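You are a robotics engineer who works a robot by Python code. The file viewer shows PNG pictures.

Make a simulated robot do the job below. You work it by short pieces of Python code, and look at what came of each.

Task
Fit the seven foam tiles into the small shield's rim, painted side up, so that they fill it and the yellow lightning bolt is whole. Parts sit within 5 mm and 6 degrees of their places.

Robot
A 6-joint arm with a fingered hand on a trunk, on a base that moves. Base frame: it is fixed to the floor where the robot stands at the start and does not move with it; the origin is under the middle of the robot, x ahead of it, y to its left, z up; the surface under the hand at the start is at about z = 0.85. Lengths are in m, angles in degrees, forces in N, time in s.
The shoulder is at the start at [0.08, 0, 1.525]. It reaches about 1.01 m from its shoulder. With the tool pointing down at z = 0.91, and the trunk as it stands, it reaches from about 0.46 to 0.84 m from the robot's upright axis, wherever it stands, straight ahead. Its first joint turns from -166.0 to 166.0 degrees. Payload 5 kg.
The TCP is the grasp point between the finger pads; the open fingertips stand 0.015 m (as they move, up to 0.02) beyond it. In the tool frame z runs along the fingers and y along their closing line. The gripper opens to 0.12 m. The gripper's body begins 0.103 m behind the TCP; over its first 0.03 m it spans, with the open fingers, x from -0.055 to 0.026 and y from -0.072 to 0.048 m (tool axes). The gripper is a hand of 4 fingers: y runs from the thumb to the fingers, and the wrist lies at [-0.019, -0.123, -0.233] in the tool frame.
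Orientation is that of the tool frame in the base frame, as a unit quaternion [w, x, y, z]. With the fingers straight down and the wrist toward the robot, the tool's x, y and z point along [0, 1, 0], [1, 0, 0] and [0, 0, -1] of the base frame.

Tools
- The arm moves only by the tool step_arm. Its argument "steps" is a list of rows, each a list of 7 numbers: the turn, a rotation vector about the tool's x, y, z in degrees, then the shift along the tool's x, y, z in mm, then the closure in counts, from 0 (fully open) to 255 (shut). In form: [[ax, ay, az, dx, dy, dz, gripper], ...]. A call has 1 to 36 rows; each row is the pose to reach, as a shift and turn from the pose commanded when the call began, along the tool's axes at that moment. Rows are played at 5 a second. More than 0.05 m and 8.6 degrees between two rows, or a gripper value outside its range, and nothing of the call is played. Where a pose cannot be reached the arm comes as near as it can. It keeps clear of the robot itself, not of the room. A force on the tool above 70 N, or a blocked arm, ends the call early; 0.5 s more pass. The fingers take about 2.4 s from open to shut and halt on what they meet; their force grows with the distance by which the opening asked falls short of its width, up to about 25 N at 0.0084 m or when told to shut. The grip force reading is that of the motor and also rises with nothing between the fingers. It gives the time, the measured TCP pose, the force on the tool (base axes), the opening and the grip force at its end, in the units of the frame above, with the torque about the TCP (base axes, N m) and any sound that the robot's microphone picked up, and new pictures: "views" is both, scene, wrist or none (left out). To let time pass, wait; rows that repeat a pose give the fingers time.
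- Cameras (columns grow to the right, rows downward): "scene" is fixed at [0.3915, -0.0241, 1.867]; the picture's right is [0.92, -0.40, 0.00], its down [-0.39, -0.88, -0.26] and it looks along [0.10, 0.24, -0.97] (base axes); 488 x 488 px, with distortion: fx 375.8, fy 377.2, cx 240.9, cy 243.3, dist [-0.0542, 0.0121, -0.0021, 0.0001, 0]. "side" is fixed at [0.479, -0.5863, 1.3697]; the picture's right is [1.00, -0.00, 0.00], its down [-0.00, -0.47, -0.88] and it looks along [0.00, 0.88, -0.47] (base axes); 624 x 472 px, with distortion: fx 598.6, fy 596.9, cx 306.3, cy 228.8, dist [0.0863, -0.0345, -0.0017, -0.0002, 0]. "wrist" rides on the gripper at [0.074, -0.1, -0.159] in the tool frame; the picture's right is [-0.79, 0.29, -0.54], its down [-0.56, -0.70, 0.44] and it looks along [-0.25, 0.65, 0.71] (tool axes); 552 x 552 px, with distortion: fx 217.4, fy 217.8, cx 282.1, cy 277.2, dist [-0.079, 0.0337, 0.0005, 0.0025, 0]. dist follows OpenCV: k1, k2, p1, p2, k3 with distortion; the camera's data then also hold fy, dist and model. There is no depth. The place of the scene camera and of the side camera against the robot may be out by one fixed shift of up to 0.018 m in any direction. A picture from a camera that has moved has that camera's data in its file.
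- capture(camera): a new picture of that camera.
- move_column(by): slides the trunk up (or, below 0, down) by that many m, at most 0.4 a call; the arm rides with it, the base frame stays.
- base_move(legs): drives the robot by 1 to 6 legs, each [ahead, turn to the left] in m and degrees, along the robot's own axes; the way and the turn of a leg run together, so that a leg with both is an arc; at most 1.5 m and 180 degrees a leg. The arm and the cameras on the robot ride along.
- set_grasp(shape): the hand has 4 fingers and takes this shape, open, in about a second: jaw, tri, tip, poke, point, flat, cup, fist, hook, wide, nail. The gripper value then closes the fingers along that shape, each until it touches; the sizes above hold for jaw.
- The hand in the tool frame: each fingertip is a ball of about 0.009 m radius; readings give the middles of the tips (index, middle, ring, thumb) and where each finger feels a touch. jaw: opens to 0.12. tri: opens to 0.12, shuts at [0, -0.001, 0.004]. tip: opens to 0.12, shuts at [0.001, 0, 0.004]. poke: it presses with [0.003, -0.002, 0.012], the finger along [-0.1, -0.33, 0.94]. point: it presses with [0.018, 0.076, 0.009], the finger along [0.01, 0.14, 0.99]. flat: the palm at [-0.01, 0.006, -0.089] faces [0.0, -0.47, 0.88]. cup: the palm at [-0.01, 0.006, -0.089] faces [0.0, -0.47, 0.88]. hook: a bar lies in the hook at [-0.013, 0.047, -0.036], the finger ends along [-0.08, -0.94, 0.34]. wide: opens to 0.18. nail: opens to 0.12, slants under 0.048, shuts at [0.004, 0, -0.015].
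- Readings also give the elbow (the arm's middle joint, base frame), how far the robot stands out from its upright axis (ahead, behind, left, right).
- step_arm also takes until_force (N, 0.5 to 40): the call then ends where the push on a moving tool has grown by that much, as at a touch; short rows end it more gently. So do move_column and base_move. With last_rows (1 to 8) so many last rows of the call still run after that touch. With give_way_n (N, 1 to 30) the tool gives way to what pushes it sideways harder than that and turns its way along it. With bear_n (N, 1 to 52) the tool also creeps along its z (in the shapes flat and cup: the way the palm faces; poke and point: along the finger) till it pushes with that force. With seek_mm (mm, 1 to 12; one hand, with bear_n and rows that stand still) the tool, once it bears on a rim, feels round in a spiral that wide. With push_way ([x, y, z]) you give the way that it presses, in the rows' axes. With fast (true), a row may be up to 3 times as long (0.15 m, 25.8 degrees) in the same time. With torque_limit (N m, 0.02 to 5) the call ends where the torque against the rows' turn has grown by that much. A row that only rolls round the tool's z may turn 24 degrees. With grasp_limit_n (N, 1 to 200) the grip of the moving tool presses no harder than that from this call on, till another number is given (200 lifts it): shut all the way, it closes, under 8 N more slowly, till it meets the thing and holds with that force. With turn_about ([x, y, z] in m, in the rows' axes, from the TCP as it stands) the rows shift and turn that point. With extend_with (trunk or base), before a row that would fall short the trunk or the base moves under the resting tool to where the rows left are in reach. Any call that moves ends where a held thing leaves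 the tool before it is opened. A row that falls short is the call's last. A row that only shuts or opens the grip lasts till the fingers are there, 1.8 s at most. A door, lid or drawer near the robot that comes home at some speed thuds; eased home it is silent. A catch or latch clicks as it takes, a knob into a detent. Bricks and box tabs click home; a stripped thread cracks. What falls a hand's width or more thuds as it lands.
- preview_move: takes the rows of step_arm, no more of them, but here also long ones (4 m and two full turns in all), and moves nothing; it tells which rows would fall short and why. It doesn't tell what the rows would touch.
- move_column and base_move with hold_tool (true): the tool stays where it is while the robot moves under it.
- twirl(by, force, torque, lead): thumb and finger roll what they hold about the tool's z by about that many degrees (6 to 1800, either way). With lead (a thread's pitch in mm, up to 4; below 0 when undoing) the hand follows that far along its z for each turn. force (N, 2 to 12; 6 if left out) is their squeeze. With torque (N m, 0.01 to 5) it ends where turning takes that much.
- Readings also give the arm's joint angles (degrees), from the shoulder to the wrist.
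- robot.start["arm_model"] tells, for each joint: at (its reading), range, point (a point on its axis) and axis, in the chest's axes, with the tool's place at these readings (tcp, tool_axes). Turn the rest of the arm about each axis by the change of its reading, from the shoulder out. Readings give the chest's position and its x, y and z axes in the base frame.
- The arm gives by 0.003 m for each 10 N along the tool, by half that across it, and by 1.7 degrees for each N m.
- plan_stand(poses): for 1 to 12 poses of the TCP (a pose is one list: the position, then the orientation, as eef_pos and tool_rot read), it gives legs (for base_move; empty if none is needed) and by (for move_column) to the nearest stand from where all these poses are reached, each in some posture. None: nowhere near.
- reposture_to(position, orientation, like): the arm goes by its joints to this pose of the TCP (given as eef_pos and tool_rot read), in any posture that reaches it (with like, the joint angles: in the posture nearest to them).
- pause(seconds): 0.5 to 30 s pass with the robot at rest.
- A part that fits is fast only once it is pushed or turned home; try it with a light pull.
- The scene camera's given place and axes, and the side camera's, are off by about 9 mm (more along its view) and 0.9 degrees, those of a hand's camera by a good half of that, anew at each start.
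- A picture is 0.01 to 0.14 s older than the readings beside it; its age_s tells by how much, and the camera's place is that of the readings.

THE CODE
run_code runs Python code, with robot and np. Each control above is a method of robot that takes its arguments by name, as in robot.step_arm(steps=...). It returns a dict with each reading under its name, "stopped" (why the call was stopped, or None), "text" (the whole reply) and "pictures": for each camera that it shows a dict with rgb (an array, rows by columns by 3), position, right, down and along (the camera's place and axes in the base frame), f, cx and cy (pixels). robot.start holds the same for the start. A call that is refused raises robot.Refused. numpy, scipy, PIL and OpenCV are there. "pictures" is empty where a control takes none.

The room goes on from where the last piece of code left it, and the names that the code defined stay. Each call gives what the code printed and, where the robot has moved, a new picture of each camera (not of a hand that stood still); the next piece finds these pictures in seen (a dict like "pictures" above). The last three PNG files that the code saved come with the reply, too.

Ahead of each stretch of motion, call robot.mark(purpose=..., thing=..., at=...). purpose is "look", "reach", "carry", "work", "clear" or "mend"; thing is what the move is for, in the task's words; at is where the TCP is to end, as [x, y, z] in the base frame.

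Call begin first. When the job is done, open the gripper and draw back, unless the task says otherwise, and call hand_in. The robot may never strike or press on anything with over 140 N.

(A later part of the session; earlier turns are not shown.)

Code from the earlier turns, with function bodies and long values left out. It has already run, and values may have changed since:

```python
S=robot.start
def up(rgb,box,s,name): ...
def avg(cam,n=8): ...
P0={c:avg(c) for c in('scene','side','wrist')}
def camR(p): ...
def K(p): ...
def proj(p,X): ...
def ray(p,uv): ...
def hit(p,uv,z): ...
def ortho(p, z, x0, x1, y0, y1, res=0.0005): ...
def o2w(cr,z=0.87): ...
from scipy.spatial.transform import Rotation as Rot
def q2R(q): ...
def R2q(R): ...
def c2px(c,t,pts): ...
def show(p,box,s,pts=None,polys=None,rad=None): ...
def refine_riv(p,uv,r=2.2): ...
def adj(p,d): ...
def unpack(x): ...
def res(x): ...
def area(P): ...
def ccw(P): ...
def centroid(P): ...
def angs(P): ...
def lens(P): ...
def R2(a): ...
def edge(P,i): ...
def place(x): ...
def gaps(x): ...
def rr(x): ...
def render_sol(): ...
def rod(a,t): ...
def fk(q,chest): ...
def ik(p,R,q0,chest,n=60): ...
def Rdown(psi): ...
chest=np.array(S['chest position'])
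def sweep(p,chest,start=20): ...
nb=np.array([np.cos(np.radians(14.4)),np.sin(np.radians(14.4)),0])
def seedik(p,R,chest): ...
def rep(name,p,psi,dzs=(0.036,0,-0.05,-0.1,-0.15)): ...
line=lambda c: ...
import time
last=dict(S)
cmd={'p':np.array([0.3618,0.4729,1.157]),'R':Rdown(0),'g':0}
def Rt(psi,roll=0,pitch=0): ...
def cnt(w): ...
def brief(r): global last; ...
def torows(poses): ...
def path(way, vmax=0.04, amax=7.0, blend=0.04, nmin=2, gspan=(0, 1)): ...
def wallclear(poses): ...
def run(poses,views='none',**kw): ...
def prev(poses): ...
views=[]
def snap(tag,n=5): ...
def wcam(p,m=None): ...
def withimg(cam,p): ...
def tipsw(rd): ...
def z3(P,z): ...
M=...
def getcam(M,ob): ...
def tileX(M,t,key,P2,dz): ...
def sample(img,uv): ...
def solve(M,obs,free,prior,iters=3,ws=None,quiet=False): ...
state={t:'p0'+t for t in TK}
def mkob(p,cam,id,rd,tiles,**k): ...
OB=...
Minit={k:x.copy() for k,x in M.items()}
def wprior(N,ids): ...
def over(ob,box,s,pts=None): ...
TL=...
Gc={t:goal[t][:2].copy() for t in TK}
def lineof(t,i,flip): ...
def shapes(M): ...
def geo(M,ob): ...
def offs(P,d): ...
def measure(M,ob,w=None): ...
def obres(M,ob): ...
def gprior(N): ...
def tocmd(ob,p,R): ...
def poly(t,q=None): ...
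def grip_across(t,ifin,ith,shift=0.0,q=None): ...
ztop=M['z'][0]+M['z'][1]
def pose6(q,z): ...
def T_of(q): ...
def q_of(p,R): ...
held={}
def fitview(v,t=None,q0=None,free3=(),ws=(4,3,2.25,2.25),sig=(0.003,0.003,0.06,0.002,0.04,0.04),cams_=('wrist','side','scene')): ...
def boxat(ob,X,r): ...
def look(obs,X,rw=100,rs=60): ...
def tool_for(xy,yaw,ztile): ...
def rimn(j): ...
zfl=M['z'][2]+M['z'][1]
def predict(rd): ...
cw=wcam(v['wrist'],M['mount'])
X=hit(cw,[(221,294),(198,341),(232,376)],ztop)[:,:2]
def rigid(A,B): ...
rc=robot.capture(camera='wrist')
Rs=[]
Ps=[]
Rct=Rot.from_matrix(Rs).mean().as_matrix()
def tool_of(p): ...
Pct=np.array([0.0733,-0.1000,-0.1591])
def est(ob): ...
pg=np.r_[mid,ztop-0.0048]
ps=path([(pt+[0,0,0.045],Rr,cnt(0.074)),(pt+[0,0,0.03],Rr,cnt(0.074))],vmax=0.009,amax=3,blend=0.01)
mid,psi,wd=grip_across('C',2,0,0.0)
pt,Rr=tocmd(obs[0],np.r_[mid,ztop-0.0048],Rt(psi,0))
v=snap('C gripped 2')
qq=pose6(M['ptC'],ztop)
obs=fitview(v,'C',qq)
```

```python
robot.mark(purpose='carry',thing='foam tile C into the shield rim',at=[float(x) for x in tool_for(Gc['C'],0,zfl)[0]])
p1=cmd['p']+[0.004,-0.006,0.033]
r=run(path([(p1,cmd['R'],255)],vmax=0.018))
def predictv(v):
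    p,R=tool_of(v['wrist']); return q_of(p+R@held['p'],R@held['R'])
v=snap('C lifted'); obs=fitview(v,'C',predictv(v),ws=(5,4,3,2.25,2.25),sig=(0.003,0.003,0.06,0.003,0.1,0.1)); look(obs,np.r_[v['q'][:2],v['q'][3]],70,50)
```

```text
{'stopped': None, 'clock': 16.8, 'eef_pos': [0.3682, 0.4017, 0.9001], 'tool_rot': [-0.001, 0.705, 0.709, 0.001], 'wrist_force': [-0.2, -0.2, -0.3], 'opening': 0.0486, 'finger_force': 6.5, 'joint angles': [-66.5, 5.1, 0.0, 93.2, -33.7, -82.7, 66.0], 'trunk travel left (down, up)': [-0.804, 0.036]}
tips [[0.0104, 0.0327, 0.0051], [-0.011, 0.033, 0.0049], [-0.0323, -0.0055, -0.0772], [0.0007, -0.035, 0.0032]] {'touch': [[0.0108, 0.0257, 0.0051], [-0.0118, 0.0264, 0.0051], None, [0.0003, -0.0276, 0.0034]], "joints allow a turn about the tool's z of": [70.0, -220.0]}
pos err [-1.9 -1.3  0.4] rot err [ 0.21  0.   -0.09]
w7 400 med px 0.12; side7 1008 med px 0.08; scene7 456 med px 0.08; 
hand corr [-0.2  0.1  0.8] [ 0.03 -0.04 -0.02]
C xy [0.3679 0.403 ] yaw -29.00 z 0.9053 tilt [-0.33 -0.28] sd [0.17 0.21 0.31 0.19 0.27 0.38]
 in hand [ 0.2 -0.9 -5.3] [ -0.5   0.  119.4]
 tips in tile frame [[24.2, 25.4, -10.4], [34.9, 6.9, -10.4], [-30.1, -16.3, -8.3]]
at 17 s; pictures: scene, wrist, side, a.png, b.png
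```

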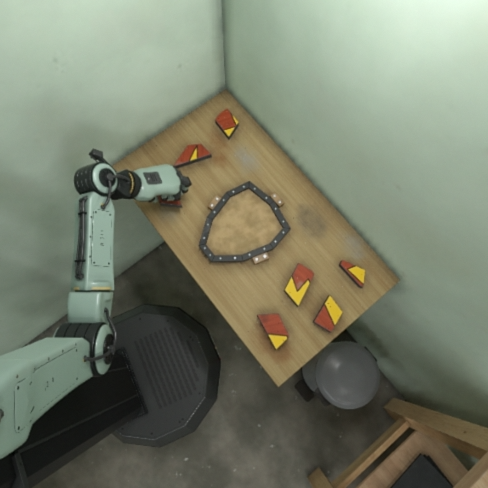

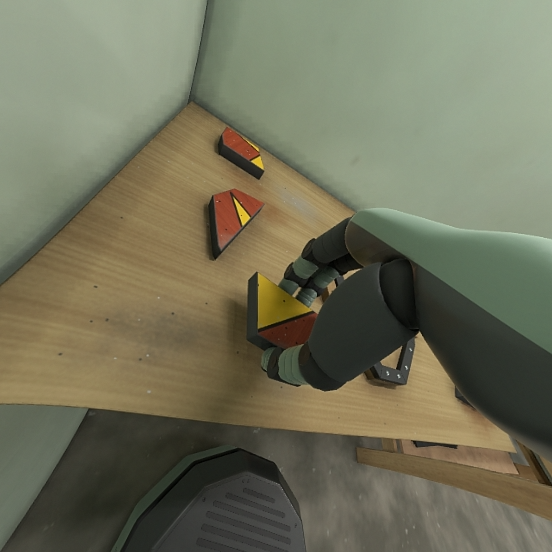

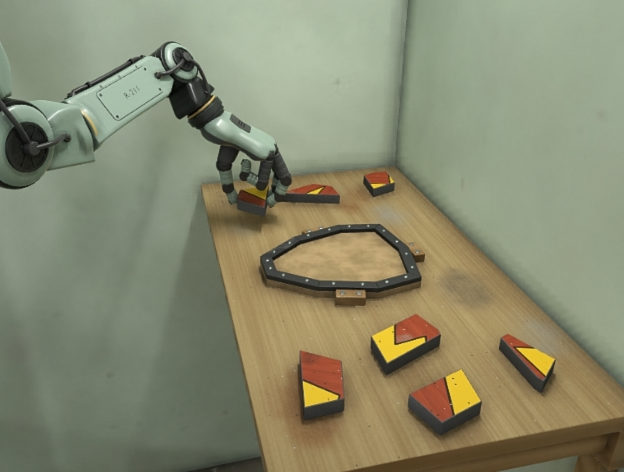

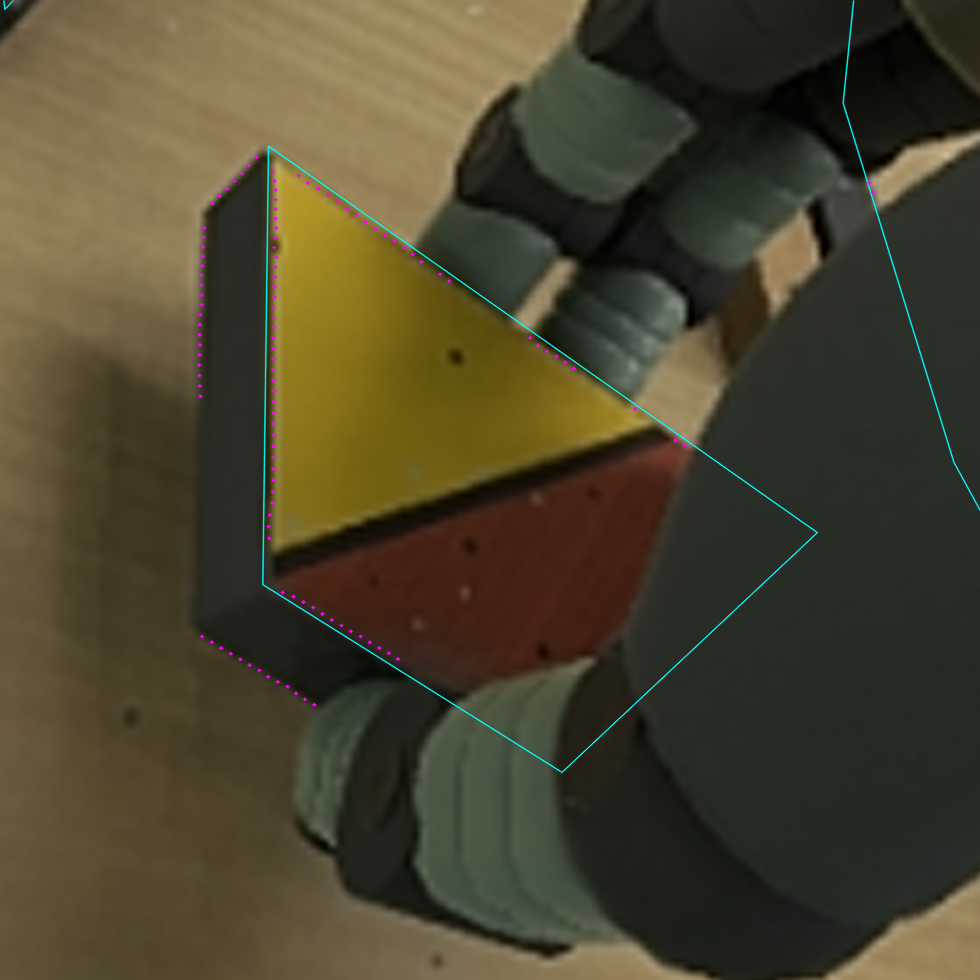

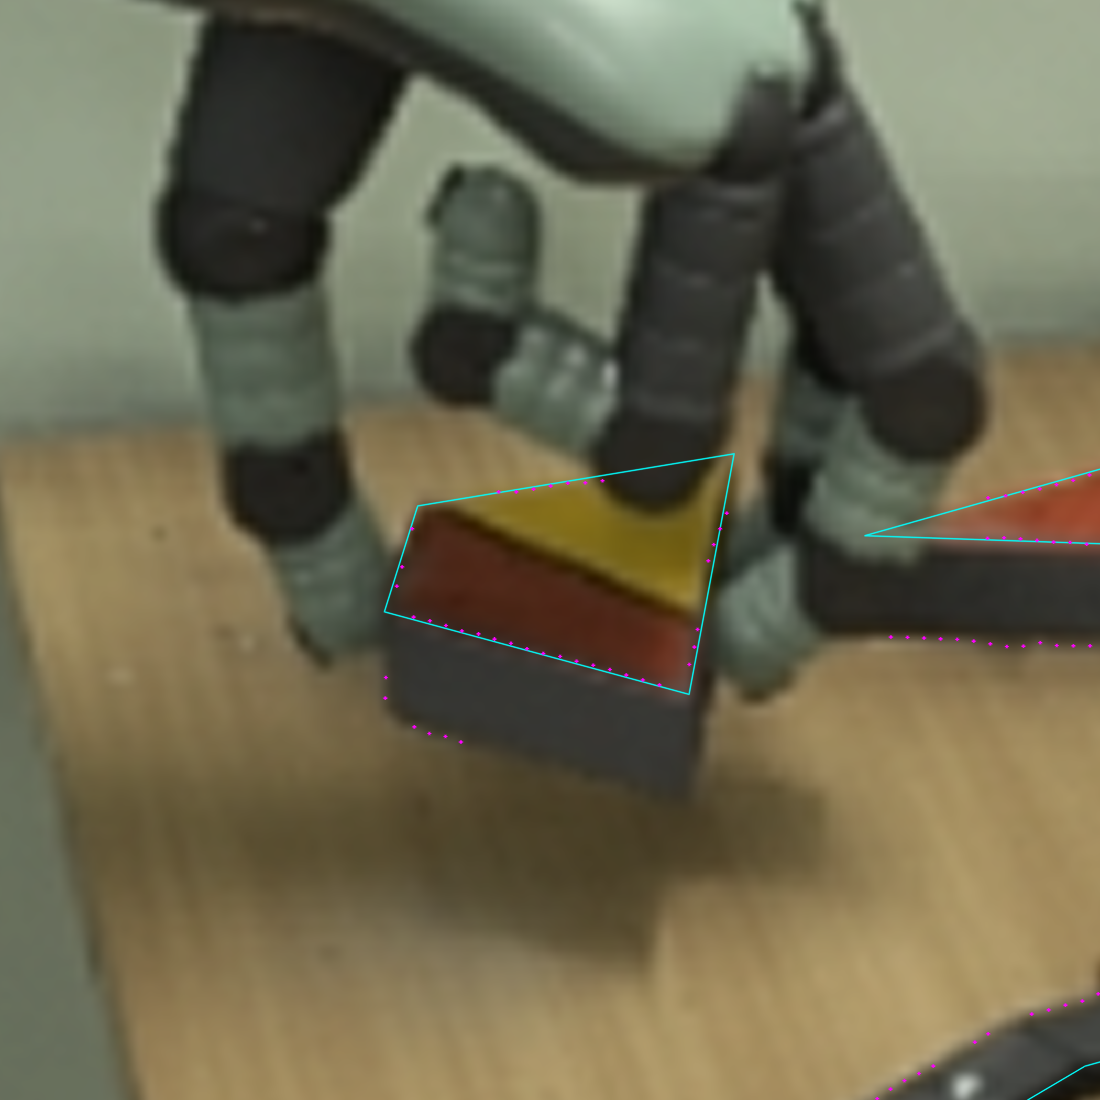

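```python
pt,Rr=tocmd(obs[0],*tool_for(Gc['C']-0.0008*rimn(4),0,0.896))
ps=path([(np.r_[pt[:2],cmd['p'][2]+0.004],Rr,255),(pt,Rr,255)],vmax=0.024,blend=0.03)
r=run(ps)
v=snap('C over goal'); obs=fitview(v,'C',predictv(v)); look(obs,np.r_[Gc['C'],0.885],110,70)
print('off goal',((v['q'][:2]-Gc['C'])*1e3).round(1))
```

```text
{'stopped': None, 'clock': 19.6, 'eef_pos': [0.5126, 0.2004, 0.8904], 'tool_rot': [-0.005, 0.506, 0.863, 0.001], 'wrist_force': [0.2, 0.1, 0.4], 'opening': 0.0487, 'finger_force': 5.9, 'joint angles': [-19.9, -3.1, 0.0, 100.7, 6.8, -61.5, -10.4], 'trunk travel left (down, up)': [-0.804, 0.036]}
tips [[0.0104, 0.0327, 0.0051], [-0.0126, 0.0327, 0.0055], [-0.0323, -0.0055, -0.0772], [0.0014, -0.0354, 0.0034]] {'touch': [[0.0118, 0.0261, 0.005], [-0.0107, 0.0253, 0.0046], None, [0.001, -0.0271, 0.0027]], "joints allow a turn about the tool's z of": [130.0, -160.0]}
pos err [-1.7 -1.1 -0. ] rot err [ 0.27  0.05 -0.18]
w8 1371 med px 0.13; side8 864 med px 0.08; scene8 411 med px 0.09; 
hand corr [2.2 2.3 1.2] [ 0.07 -0.09  0.06]
C xy [0.5137 0.2021] yaw -1.11 z 0.8954 tilt [-0.05 -0.08] sd [0.13 0.14 0.25 0.16 0.23 0.3 ]
 in hand [ 0.4 -0.6 -5. ] [-7.000e-01 -1.000e-01  1.203e+02]
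 tips in tile frame [[23.6, 25.5, -10.1], [35.2, 5.7, -10.7], [-30.6, -16.7, -8.2]]
off goal [1.5 1.9]
at 20 s; pictures: scene, wrist, side, a.png, b.png
```

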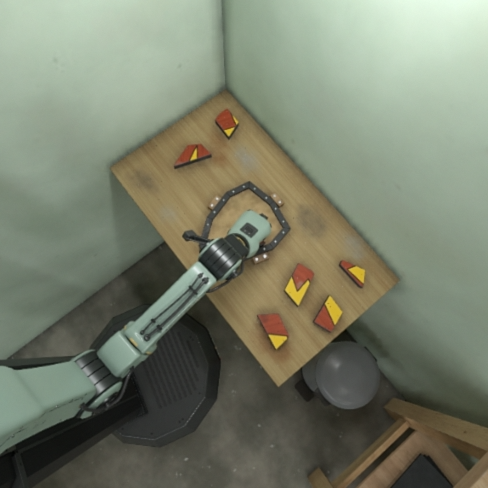

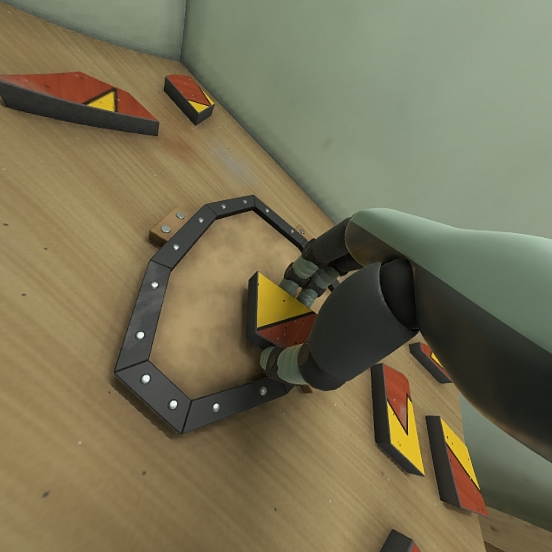

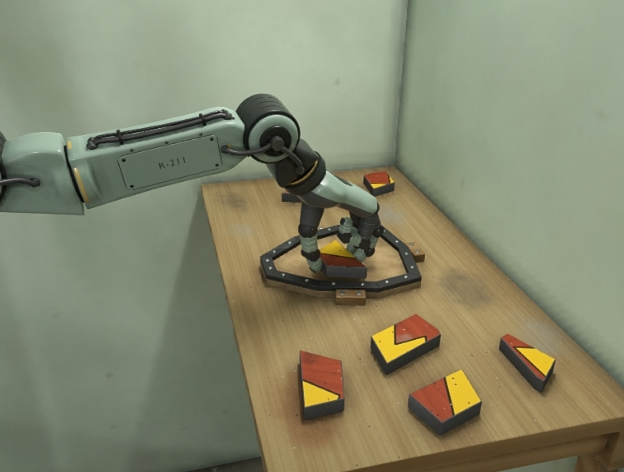

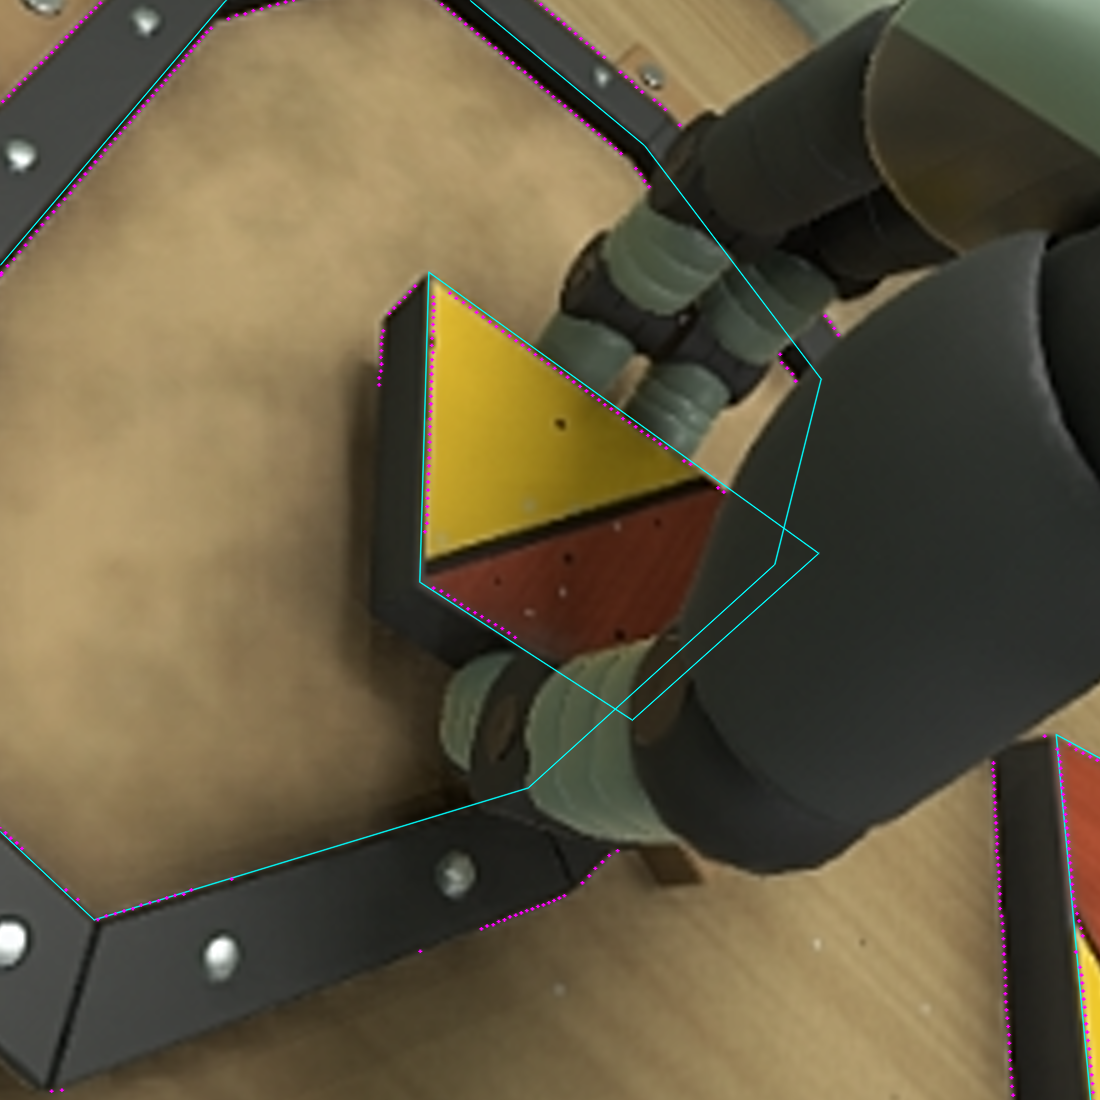

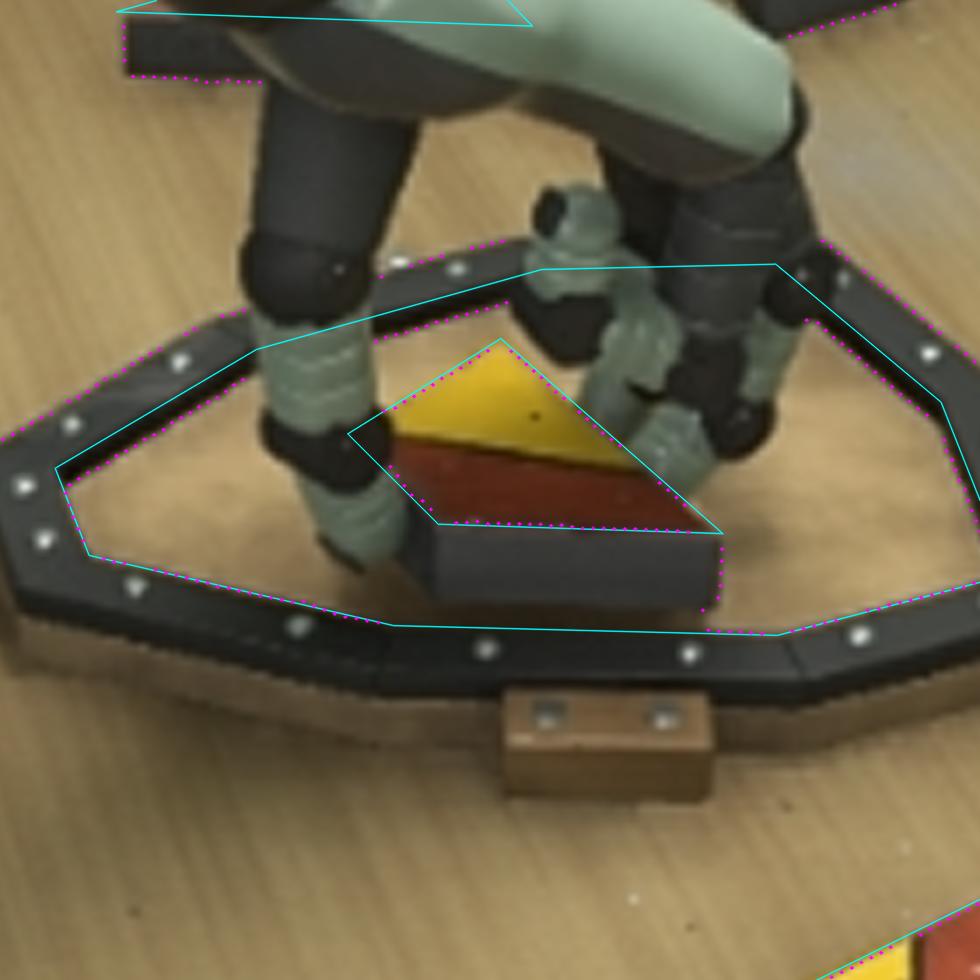

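```python
def pick(v,*cs): return [o for o in v['obs'] if o['cam'] in cs]
tags={vv['tag']:vv for vv in views}
GB=OB+pick(tags['C dropped'],'wrist','side')+pick(tags['C hover 2'],'wrist')+pick(tags['C over goal'],'wrist','side')
def gprior2(obsl):
    ids=[o['id'] for o in obsl if o['cam']=='wrist']
    def f(N):
        ri=N['rim'].reshape(-1,2); ln=lens(ri); an=angs(ri); pz=N['puz']
        r=[(N['scene'][:3]-N['sh'])/0.006,N['scene'][3:]/0.0105,(N['side'][:3]-N['sh'])/0.006,N['side'][3:]/0.0105,N['mount'][:3]/0.003,N['mount'][3:]/0.007,N['sh']/0.009,(N['z']-Minit['z'])/[0.01,0.01,0.01,0.01,0.005,0.0004],N['bias']/0.1,
       (ln[[0,1,8,7]]-ln[[4,3,5,6]])/0.0003,(an[[0,1,2,8]]-an[[5,4,3,6]])/0.2,[(pz[0]-pz[2])/0.01,(pz[2]-pz[4])/0.01]]
        return np.r_[np.concatenate(r),wprior(N,ids)]
    return f
def wprior(N,ids): return np.concatenate([N[i]/np.r_[[0.001]*3,[np.radians(0.12)]*3] for i in ids]+[np.zeros(0)])
def gba(obsl,iters=2):
    keys=sorted({k for o in obsl for k in o['tiles'].values()}); t0=time.time()
    sd=solve(M,obsl,['scene','side','mount','sh','z','rim','puz','bias']+[o['id'] for o in obsl if o['cam']=='wrist']+keys,gprior2(obsl),iters=iters)
    print('t',time.time()-t0)
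    for k in('scene','side','mount','z'): print(k,M[k].round(4),sd[k].round(4))
    print('gaps',(M['puz'][12:]*1e3).round(2),(sd['puz'][12:]*1e3).round(2),np.degrees(M['puz'][0:12:2]).round(2),M['bias'].round(2))
    print((lens(M['rim'].reshape(-1,2))*1e3).round(1),angs(M['rim'].reshape(-1,2)).round(1))
    for o in obsl:
        if o['cam']=='wrist': print(o['id'],(M[o['id']][:3]*1e3).round(1),np.degrees(M[o['id']][3:]).round(2),end=' | ')
    print()
gba(GB)
q=M['h8']; print('off goal',((q[:2]-Gc['C'])*1e3).round(2),np.degrees(q[[2,4,5]]).round(2),q[3])
def gapsof(t,q,others=()):
    P=poly(t,q); ri=M['rim'].reshape(-1,2); out={}
    for i,nm in enumerate(TL[t]):
        if nm[0]=='r':
            a,b,d,n=edge(ri,int(nm[1:])); out[nm]=(-(P[[i,(i+1)%len(P)]]-a)@n*1e3).round(1).tolist()
        else:
            for u in others:
                for j,nm2 in enumerate(TL[u]):
                    if nm2[1:]==nm[1:] and nm2[0]!=nm[0]:
                        Pu=poly(u); a,b,d,n=edge(P,i); c,e,_,_=edge(Pu,j); s0,s1=(c-a)@d,(e-a)@d; L=np.linalg.norm(b-a); lo,hi=max(0,min(s0,s1)),min(L,max(s0,s1))
                        if hi-lo>0.003: out[nm[1:]+u]=[round(float(((c-a)@n+(s-s0)/(s1-s0)*((e-c)@n))*1e3),1) for s in(lo,hi)]
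    return out
print(gapsof('C',q))
```

```text
scene0 488 med px 0.08; side0 1034 med px 0.07; wrist0 361 med px 0.11; wrist1 382 med px 0.08; side1 0 med px 0.00; w4 778 med px 0.09; side4 1039 med px 0.08; w5 442 med px 0.09; w8 1362 med px 0.09; side8 856 med px 0.07; 
t 16.848602056503296
scene [-0.0104 -0.0194 -0.0019 -0.0029 -0.0098 -0.0108] [0.0027 0.0024 0.0022 0.0021 0.0023 0.0028]
side [-0.0094 -0.0123 -0.0044  0.     -0.0033  0.0061] [0.0031 0.0026 0.001  0.0004 0.0005 0.0028]
mount [-0.0035  0.0013  0.0031  0.002   0.0016  0.0037] [0.0008 0.0008 0.0008 0.0017 0.0016 0.0022]
z [0.852  0.0199 0.8641 0.871  0.0181 0.001 ] [0.0008 0.0001 0.0007 0.0007 0.0002 0.0001]
gaps [0.8  1.01] [0.21 0.1 ] [ 27.91  28.3   28.36 142.29  96.17 132.27] [ 0.1  -0.03  0.01 -0.01  0.01  0.03 -0.04  0.03 -0.06 -0.04  0.1  -0.08
  0.02  0.   -0.04]
[83.1 73.4 39.8 73.3 83.2 59.  77.2 77.2 59. ] [152.8 159.1 127.1 127.1 159.1 152.8 111.6 158.9 111.6]
wrist0 [-1.3 -0.4  0.3] [-0.06  0.07 -0.01] | wrist1 [-0.4  0.3 -0.4] [-0.03 -0.01 -0.04] | w4 [-0.3  0.2 -0.9] [ 0.07 -0.    0.02] | w5 [ 1.1 -0.2 -0.6] [ 0.   -0.06 -0.02] | w8 [0.5 0.5 1.1] [ 0.02 -0.01  0.03] | 
off goal [1.13 1.97] [-1.25 -0.04  0.14] 0.895276097980572
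{'r4': [3.1, 1.8]}
at 20 s; pictures: none, as the robot has not moved
```

```python
def rehold(v):
    pe,Re=est(v['obs'][0]); p,R=T_of(M['h'+v['obs'][0]['id'][1:]]); held['p']=Re.T@(p-pe); held['R']=Re.T@R
rehold(v); zfl=M['z'][2]+M['z'][1]; ztop=M['z'][0]+M['z'][1]
ob=v['obs'][0]
a1=tocmd(ob,*tool_for(Gc['C']-0.0006*rimn(4),0,zfl+0.009))
a2=tocmd(ob,*tool_for(Gc['C']-0.0004*rimn(4),0,zfl+0.004))
a3=tocmd(ob,*tool_for(Gc['C']+0.0003*rimn(4),0,zfl+0.0002))
r=run([(*a1,255),(*a2,255),((a2[0]+a3[0])/2,a3[1],255),(*a3,255)],until_force=5)
v=snap('C down'); obs=fitview(v,'C',predictv(v)); look(obs,np.r_[Gc['C'],0.885],110,70)
print('off goal',((v['q'][:2]-Gc['C'])*1e3).round(1),gapsof('C',v['q']),zfl)
```

```text
{'stopped': None, 'clock': 20.9, 'eef_pos': [0.5128, 0.1981, 0.8791], 'tool_rot': [-0.005, 0.496, 0.868, 0.001], 'wrist_force': [-0.1, 0.0, 0.6], 'opening': 0.0487, 'finger_force': 6.0, 'joint angles': [-19.3, -3.2, 0.0, 99.1, 8.2, -59.9, -12.8], 'trunk travel left (down, up)': [-0.804, 0.036]}
tips [[0.0104, 0.0327, 0.0051], [-0.0126, 0.0327, 0.0055], [-0.0323, -0.0055, -0.0772], [-0.0003, -0.0352, 0.0032]] {'touch': [[0.0114, 0.0256, 0.005], [-0.0106, 0.026, 0.0052], None, [0.0, -0.0278, 0.0027]], "joints allow a turn about the tool's z of": [140.0, -160.0]}
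pos err [-0.4 -1.1 -0.3] rot err [ 0.23  0.19 -0.15]
w9 1387 med px 0.09; side9 853 med px 0.07; scene9 411 med px 0.09; 
hand corr [-0.6  0.2 -0.5] [ 0.02 -0.01 -0.02]
C xy [0.5115 0.2002] yaw 0.87 z 0.8846 tilt [-0.32  0.18] sd [0.13 0.14 0.25 0.17 0.23 0.3 ]
 in hand [ 1.   1.3 -5.2] [ -0.6  -0.4 119.7]
 tips in tile frame [[22.6, 23.8, -10.2], [34.0, 3.8, -10.8], [-31.1, -19.1, -8.4]]
off goal [-0.7 -0. ] {'r4': [0.5, 1.5]} 0.8840612126013376
at 21 s; pictures: scene, wrist, side, a.png, b.png
```

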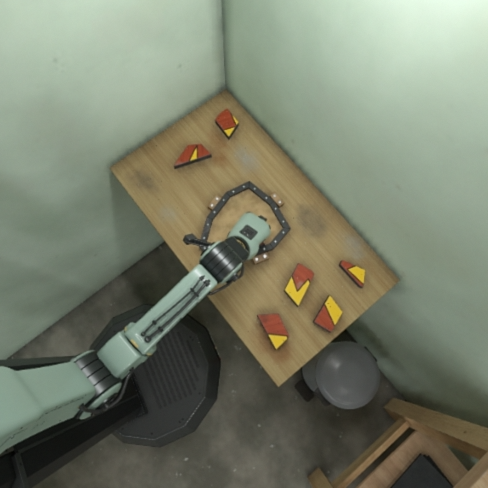

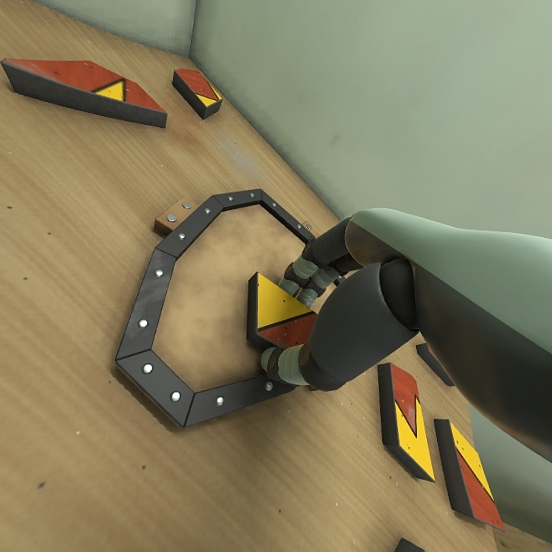

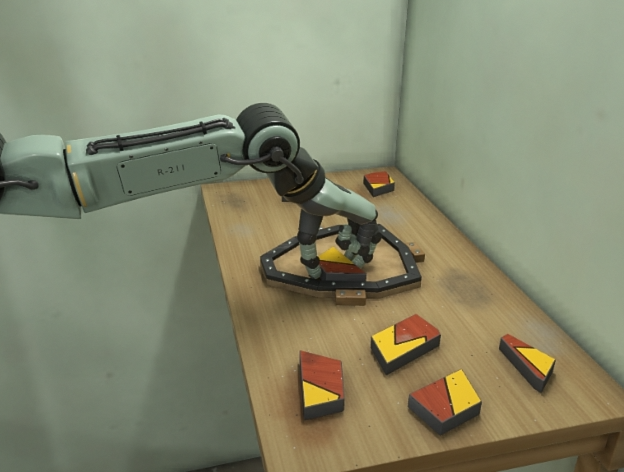

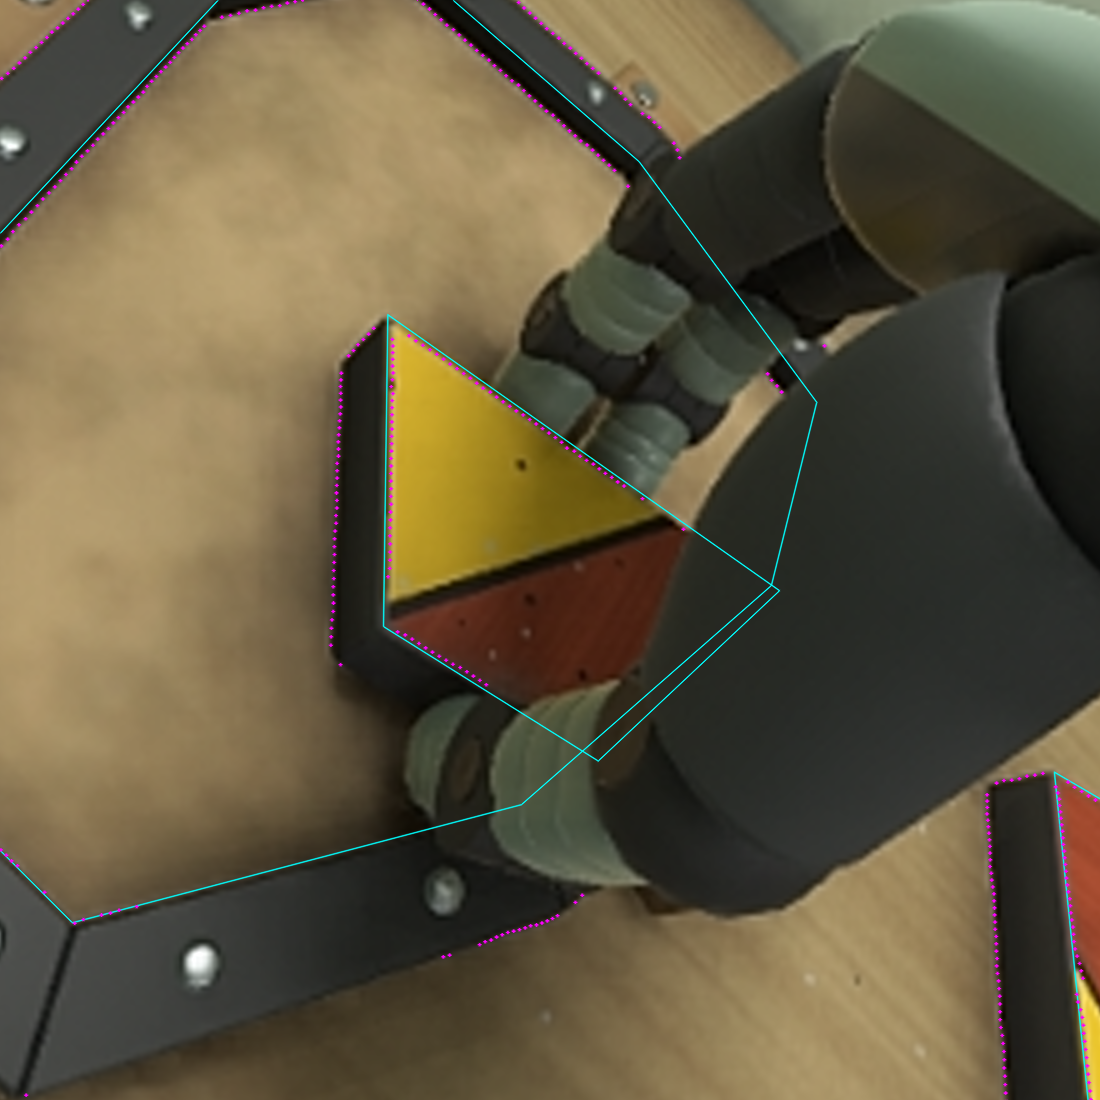

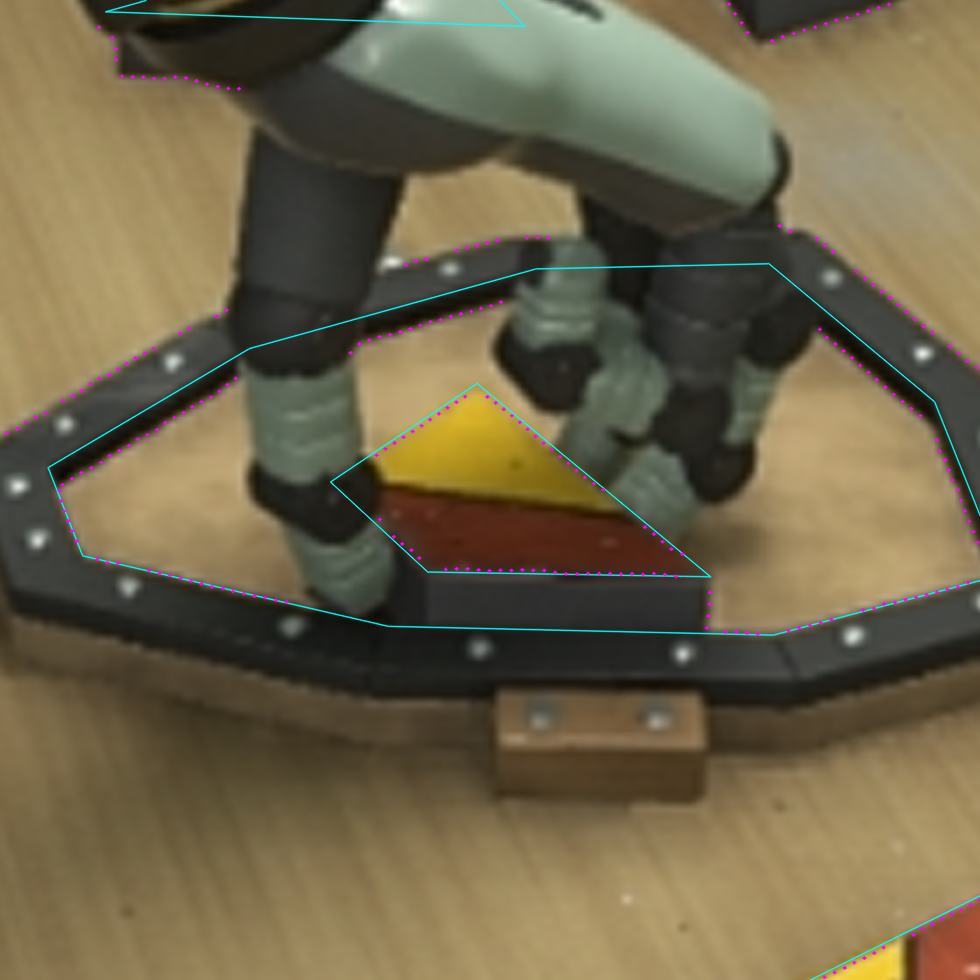

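```python
nrow=np.array([np.cos(M['puz'][2]),np.sin(M['puz'][2])])
ob=v['obs'][0]
a3=tocmd(ob,*tool_for(Gc['C']+0.0003*rimn(4)+0.0002*nrow,np.radians(0.2),v['q'][3]-0.0003))
a3=(a3[0],Rot.from_rotvec([0,0,np.radians(-0.7)]).as_matrix()@cmd['R'])
r=run([(*a3,255)])
robot.mark(purpose='clear',thing='foam tile C',at=[float(a3[0][0]),float(a3[0][1]),0.93])
r=run([(*a3,cnt(0.064))]*1)
mid,psi,wd=grip_across('A',3,1,-0.006); print(mid,psi)
RA=Rt(psi,3,-1.3); pA=np.r_[mid,0.915]
robot.mark(purpose='reach',thing='foam tile far left (A)',at=[float(pA[0]),float(pA[1]),0.867])
dz=0.115
ps=path([(cmd['p']+[0,0,0.05],cmd['R'],cnt(0.066)),(pA+[0,0,dz]-0.004*nb,RA,cnt(0.068))],vmax=0.035,blend=0.05)
print(len(ps),wallclear(ps)); 
for z in(0,-0.048): print(seedik(pA+[0,0,z],RA,chest-[0,0,dz]))
prev(ps)
```

```text
{'stopped': None, 'clock': 21.5, 'eef_pos': [0.5126, 0.1989, 0.8791], 'tool_rot': [-0.004, 0.5, 0.866, 0.001], 'wrist_force': [-1.6, 1.0, 1.0], 'opening': 0.0487, 'finger_force': 6.4, 'joint angles': [-19.4, -3.2, 0.0, 99.1, 7.8, -59.9, -12.1], 'trunk travel left (down, up)': [-0.804, 0.036]}
tips [[0.0104, 0.0327, 0.0051], [-0.0126, 0.0327, 0.0055], [-0.0323, -0.0055, -0.0772], [-0.0007, -0.0354, 0.0025]] {'touch': [[0.0107, 0.0256, 0.0048], [-0.011, 0.0246, 0.0052], None, [0.0005, -0.0283, 0.0032]], "joints allow a turn about the tool's z of": [140.0, -160.0]}
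pos err [-1.5 -0.2 -0. ] rot err [0.17 0.09 0.04]
{'stopped': None, 'clock': 23.2, 'eef_pos': [0.5135, 0.2001, 0.8816], 'tool_rot': [-0.004, 0.5, 0.866, 0.002], 'wrist_force': [4.1, 4.6, 1.1], 'opening': 0.0626, 'finger_force': 0.0, 'joint angles': [-19.5, -3.0, 0.0, 99.1, 7.7, -59.8, -12.0], 'trunk travel left (down, up)': [-0.804, 0.036]}
tips [[0.0112, 0.0407, 0.0058], [-0.011, 0.0402, 0.0053], [-0.033, -0.0085, -0.0667], [0.0007, -0.0413, 0.0029]] {'mean force': [1.57, 1.92, 0.67], 'touch': [None, None, None, [-0.0055, -0.0446, 0.0113]], "joints allow a turn about the tool's z of": [140.0, -160.0]}
pos err [-0.6  1.   2.5] rot err [0.27 0.03 0.04]
width 52.0 finger edge x [-16.2  43.4] thumb edge x [ 32.6 -39.5]
[0.61891524 0.55442473] 11.865138651280887
15 [ 0.016 -0.008]
(array([-49.85968522,  43.72892996,   0.        ,  52.91583892,
       -22.62054149, -65.20436812,  42.784976  ]), np.float64(2.029945793477256e-06))
(array([-49.85921873,  44.57462813,   0.        ,  43.22759788,
       -24.57393652, -57.09730517,  46.82276106]), np.float64(5.8556168903222685e-06))
every row is in reach
fingertips at the last pose, as now bent (base frame): [[0.652, 0.572, 1.028], [0.655, 0.55, 1.026], [0.611, 0.515, 1.095], [0.574, 0.545, 1.027]]
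at 23 s; pictures: scene, wrist, side
```

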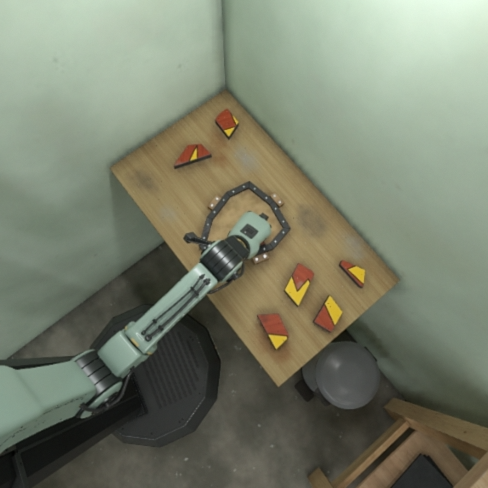

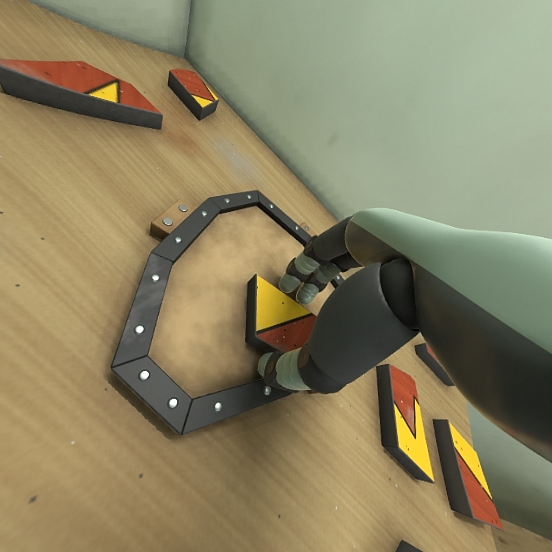

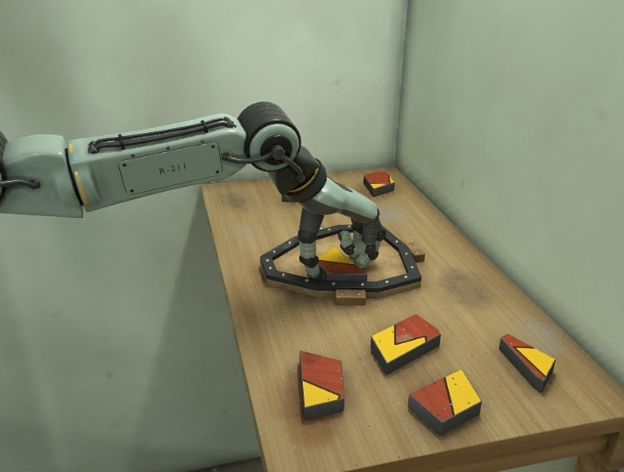

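```python
HP=np.array([[0.1,-0.113,-0.183],[0.097,-0.095,-0.155],[0.022,0.074,-0.035],[-0.025,0.074,-0.035],[0.029,-0.08,-0.1],[-0.06,-0.08,-0.1]])
ps=path([(cmd['p']+[0,0,0.06],cmd['R'],cnt(0.064)),(pA+[0,0,dz]-0.004*nb,RA,cnt(0.068))],vmax=0.035,blend=0.04)
print(wallclear(ps),[p[0].round(3).tolist() for p in ps[:4]])
r=run(ps)
def column(by,hold=False):
    r=robot.move_column(by=by,hold_tool=True) if hold else robot.move_column(by=by); brief(r)
    if not hold: cmd['p']=cmd['p']+[0,0,by]
    print('vs cmd',((np.array(r['eef_pos'])-cmd['p'])*1e3).round(1)); return r
if not r['stopped']:
    r=column(-dz)
    M['pfC']=np.r_[Gc['C'],0.]; state['C']='pfC'
    v=snap('A hover'); obs=fitview(v,None,None,free3=('C','A')); look(obs,np.r_[M['p0A'][:2],ztop],90,70)
    print(gapsof('C',M['pfC']),M['p0A'],est(obs[0])[0]-cmd['p'])
```

```text
[0.016 0.008] [[0.514, 0.199, 0.888], [0.514, 0.199, 0.913], [0.517, 0.208, 0.939], [0.525, 0.238, 0.949]]
{'stopped': None, 'clock': 26.7, 'eef_pos': [0.6138, 0.552, 1.0315], 'tool_rot': [-0.011, 0.629, 0.777, 0.025], 'wrist_force': [-0.2, -1.1, 0.1], 'opening': 0.0669, 'finger_force': 0.0, 'joint angles': [-50.0, 42.6, 0.0, 55.5, -22.5, -66.6, 42.2], 'trunk travel left (down, up)': [-0.804, 0.036]}
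tips [[0.0111, 0.0428, 0.005], [-0.0111, 0.0427, 0.0051], [-0.033, -0.0085, -0.0667], [-0.0001, -0.0426, 0.0036]] {"joints allow a turn about the tool's z of": [30.0, -80.0]}
pos err [-1.2 -1.4  1.5] rot err [-0.19 -0.18  0.18]
{'stopped': None, 'clock': 28.6, 'eef_pos': [0.6155, 0.5526, 0.9186], 'tool_rot': [-0.012, 0.629, 0.777, 0.026], 'wrist_force': [0.7, 0.3, -0.4], 'opening': 0.0669, 'finger_force': 0.0, 'joint angles': [-50.0, 42.7, 0.0, 55.4, -22.5, -66.5, 42.1], 'trunk travel left (down, up)': [-0.689, 0.151]}
tips [[0.0111, 0.0428, 0.005], [-0.0111, 0.0427, 0.0051], [-0.033, -0.0085, -0.0667], [-0.0001, -0.0426, 0.0036]] {}
vs cmd [ 0.5 -0.8  3.6]
w10 425 med px 0.11; side10 1024 med px 0.07; scene10 448 med px 0.08; 
hand corr [-0.   1.7 -0.8] [0.09 0.06 0.02]
C off goal [1.  0.3] yaw 0.23 sd [0.13 0.21 0.33]
A off goal [140.6 299.1] yaw -16.57 sd [0.15 0.17 0.29]
{'r4': [1.0, 1.3]} [ 0.61648205  0.56146138 -0.28915565] [-8.88399413e-04 -7.09477027e-05  3.13341049e-03]
at 29 s; pictures: scene, wrist, side, a.png, b.png
```

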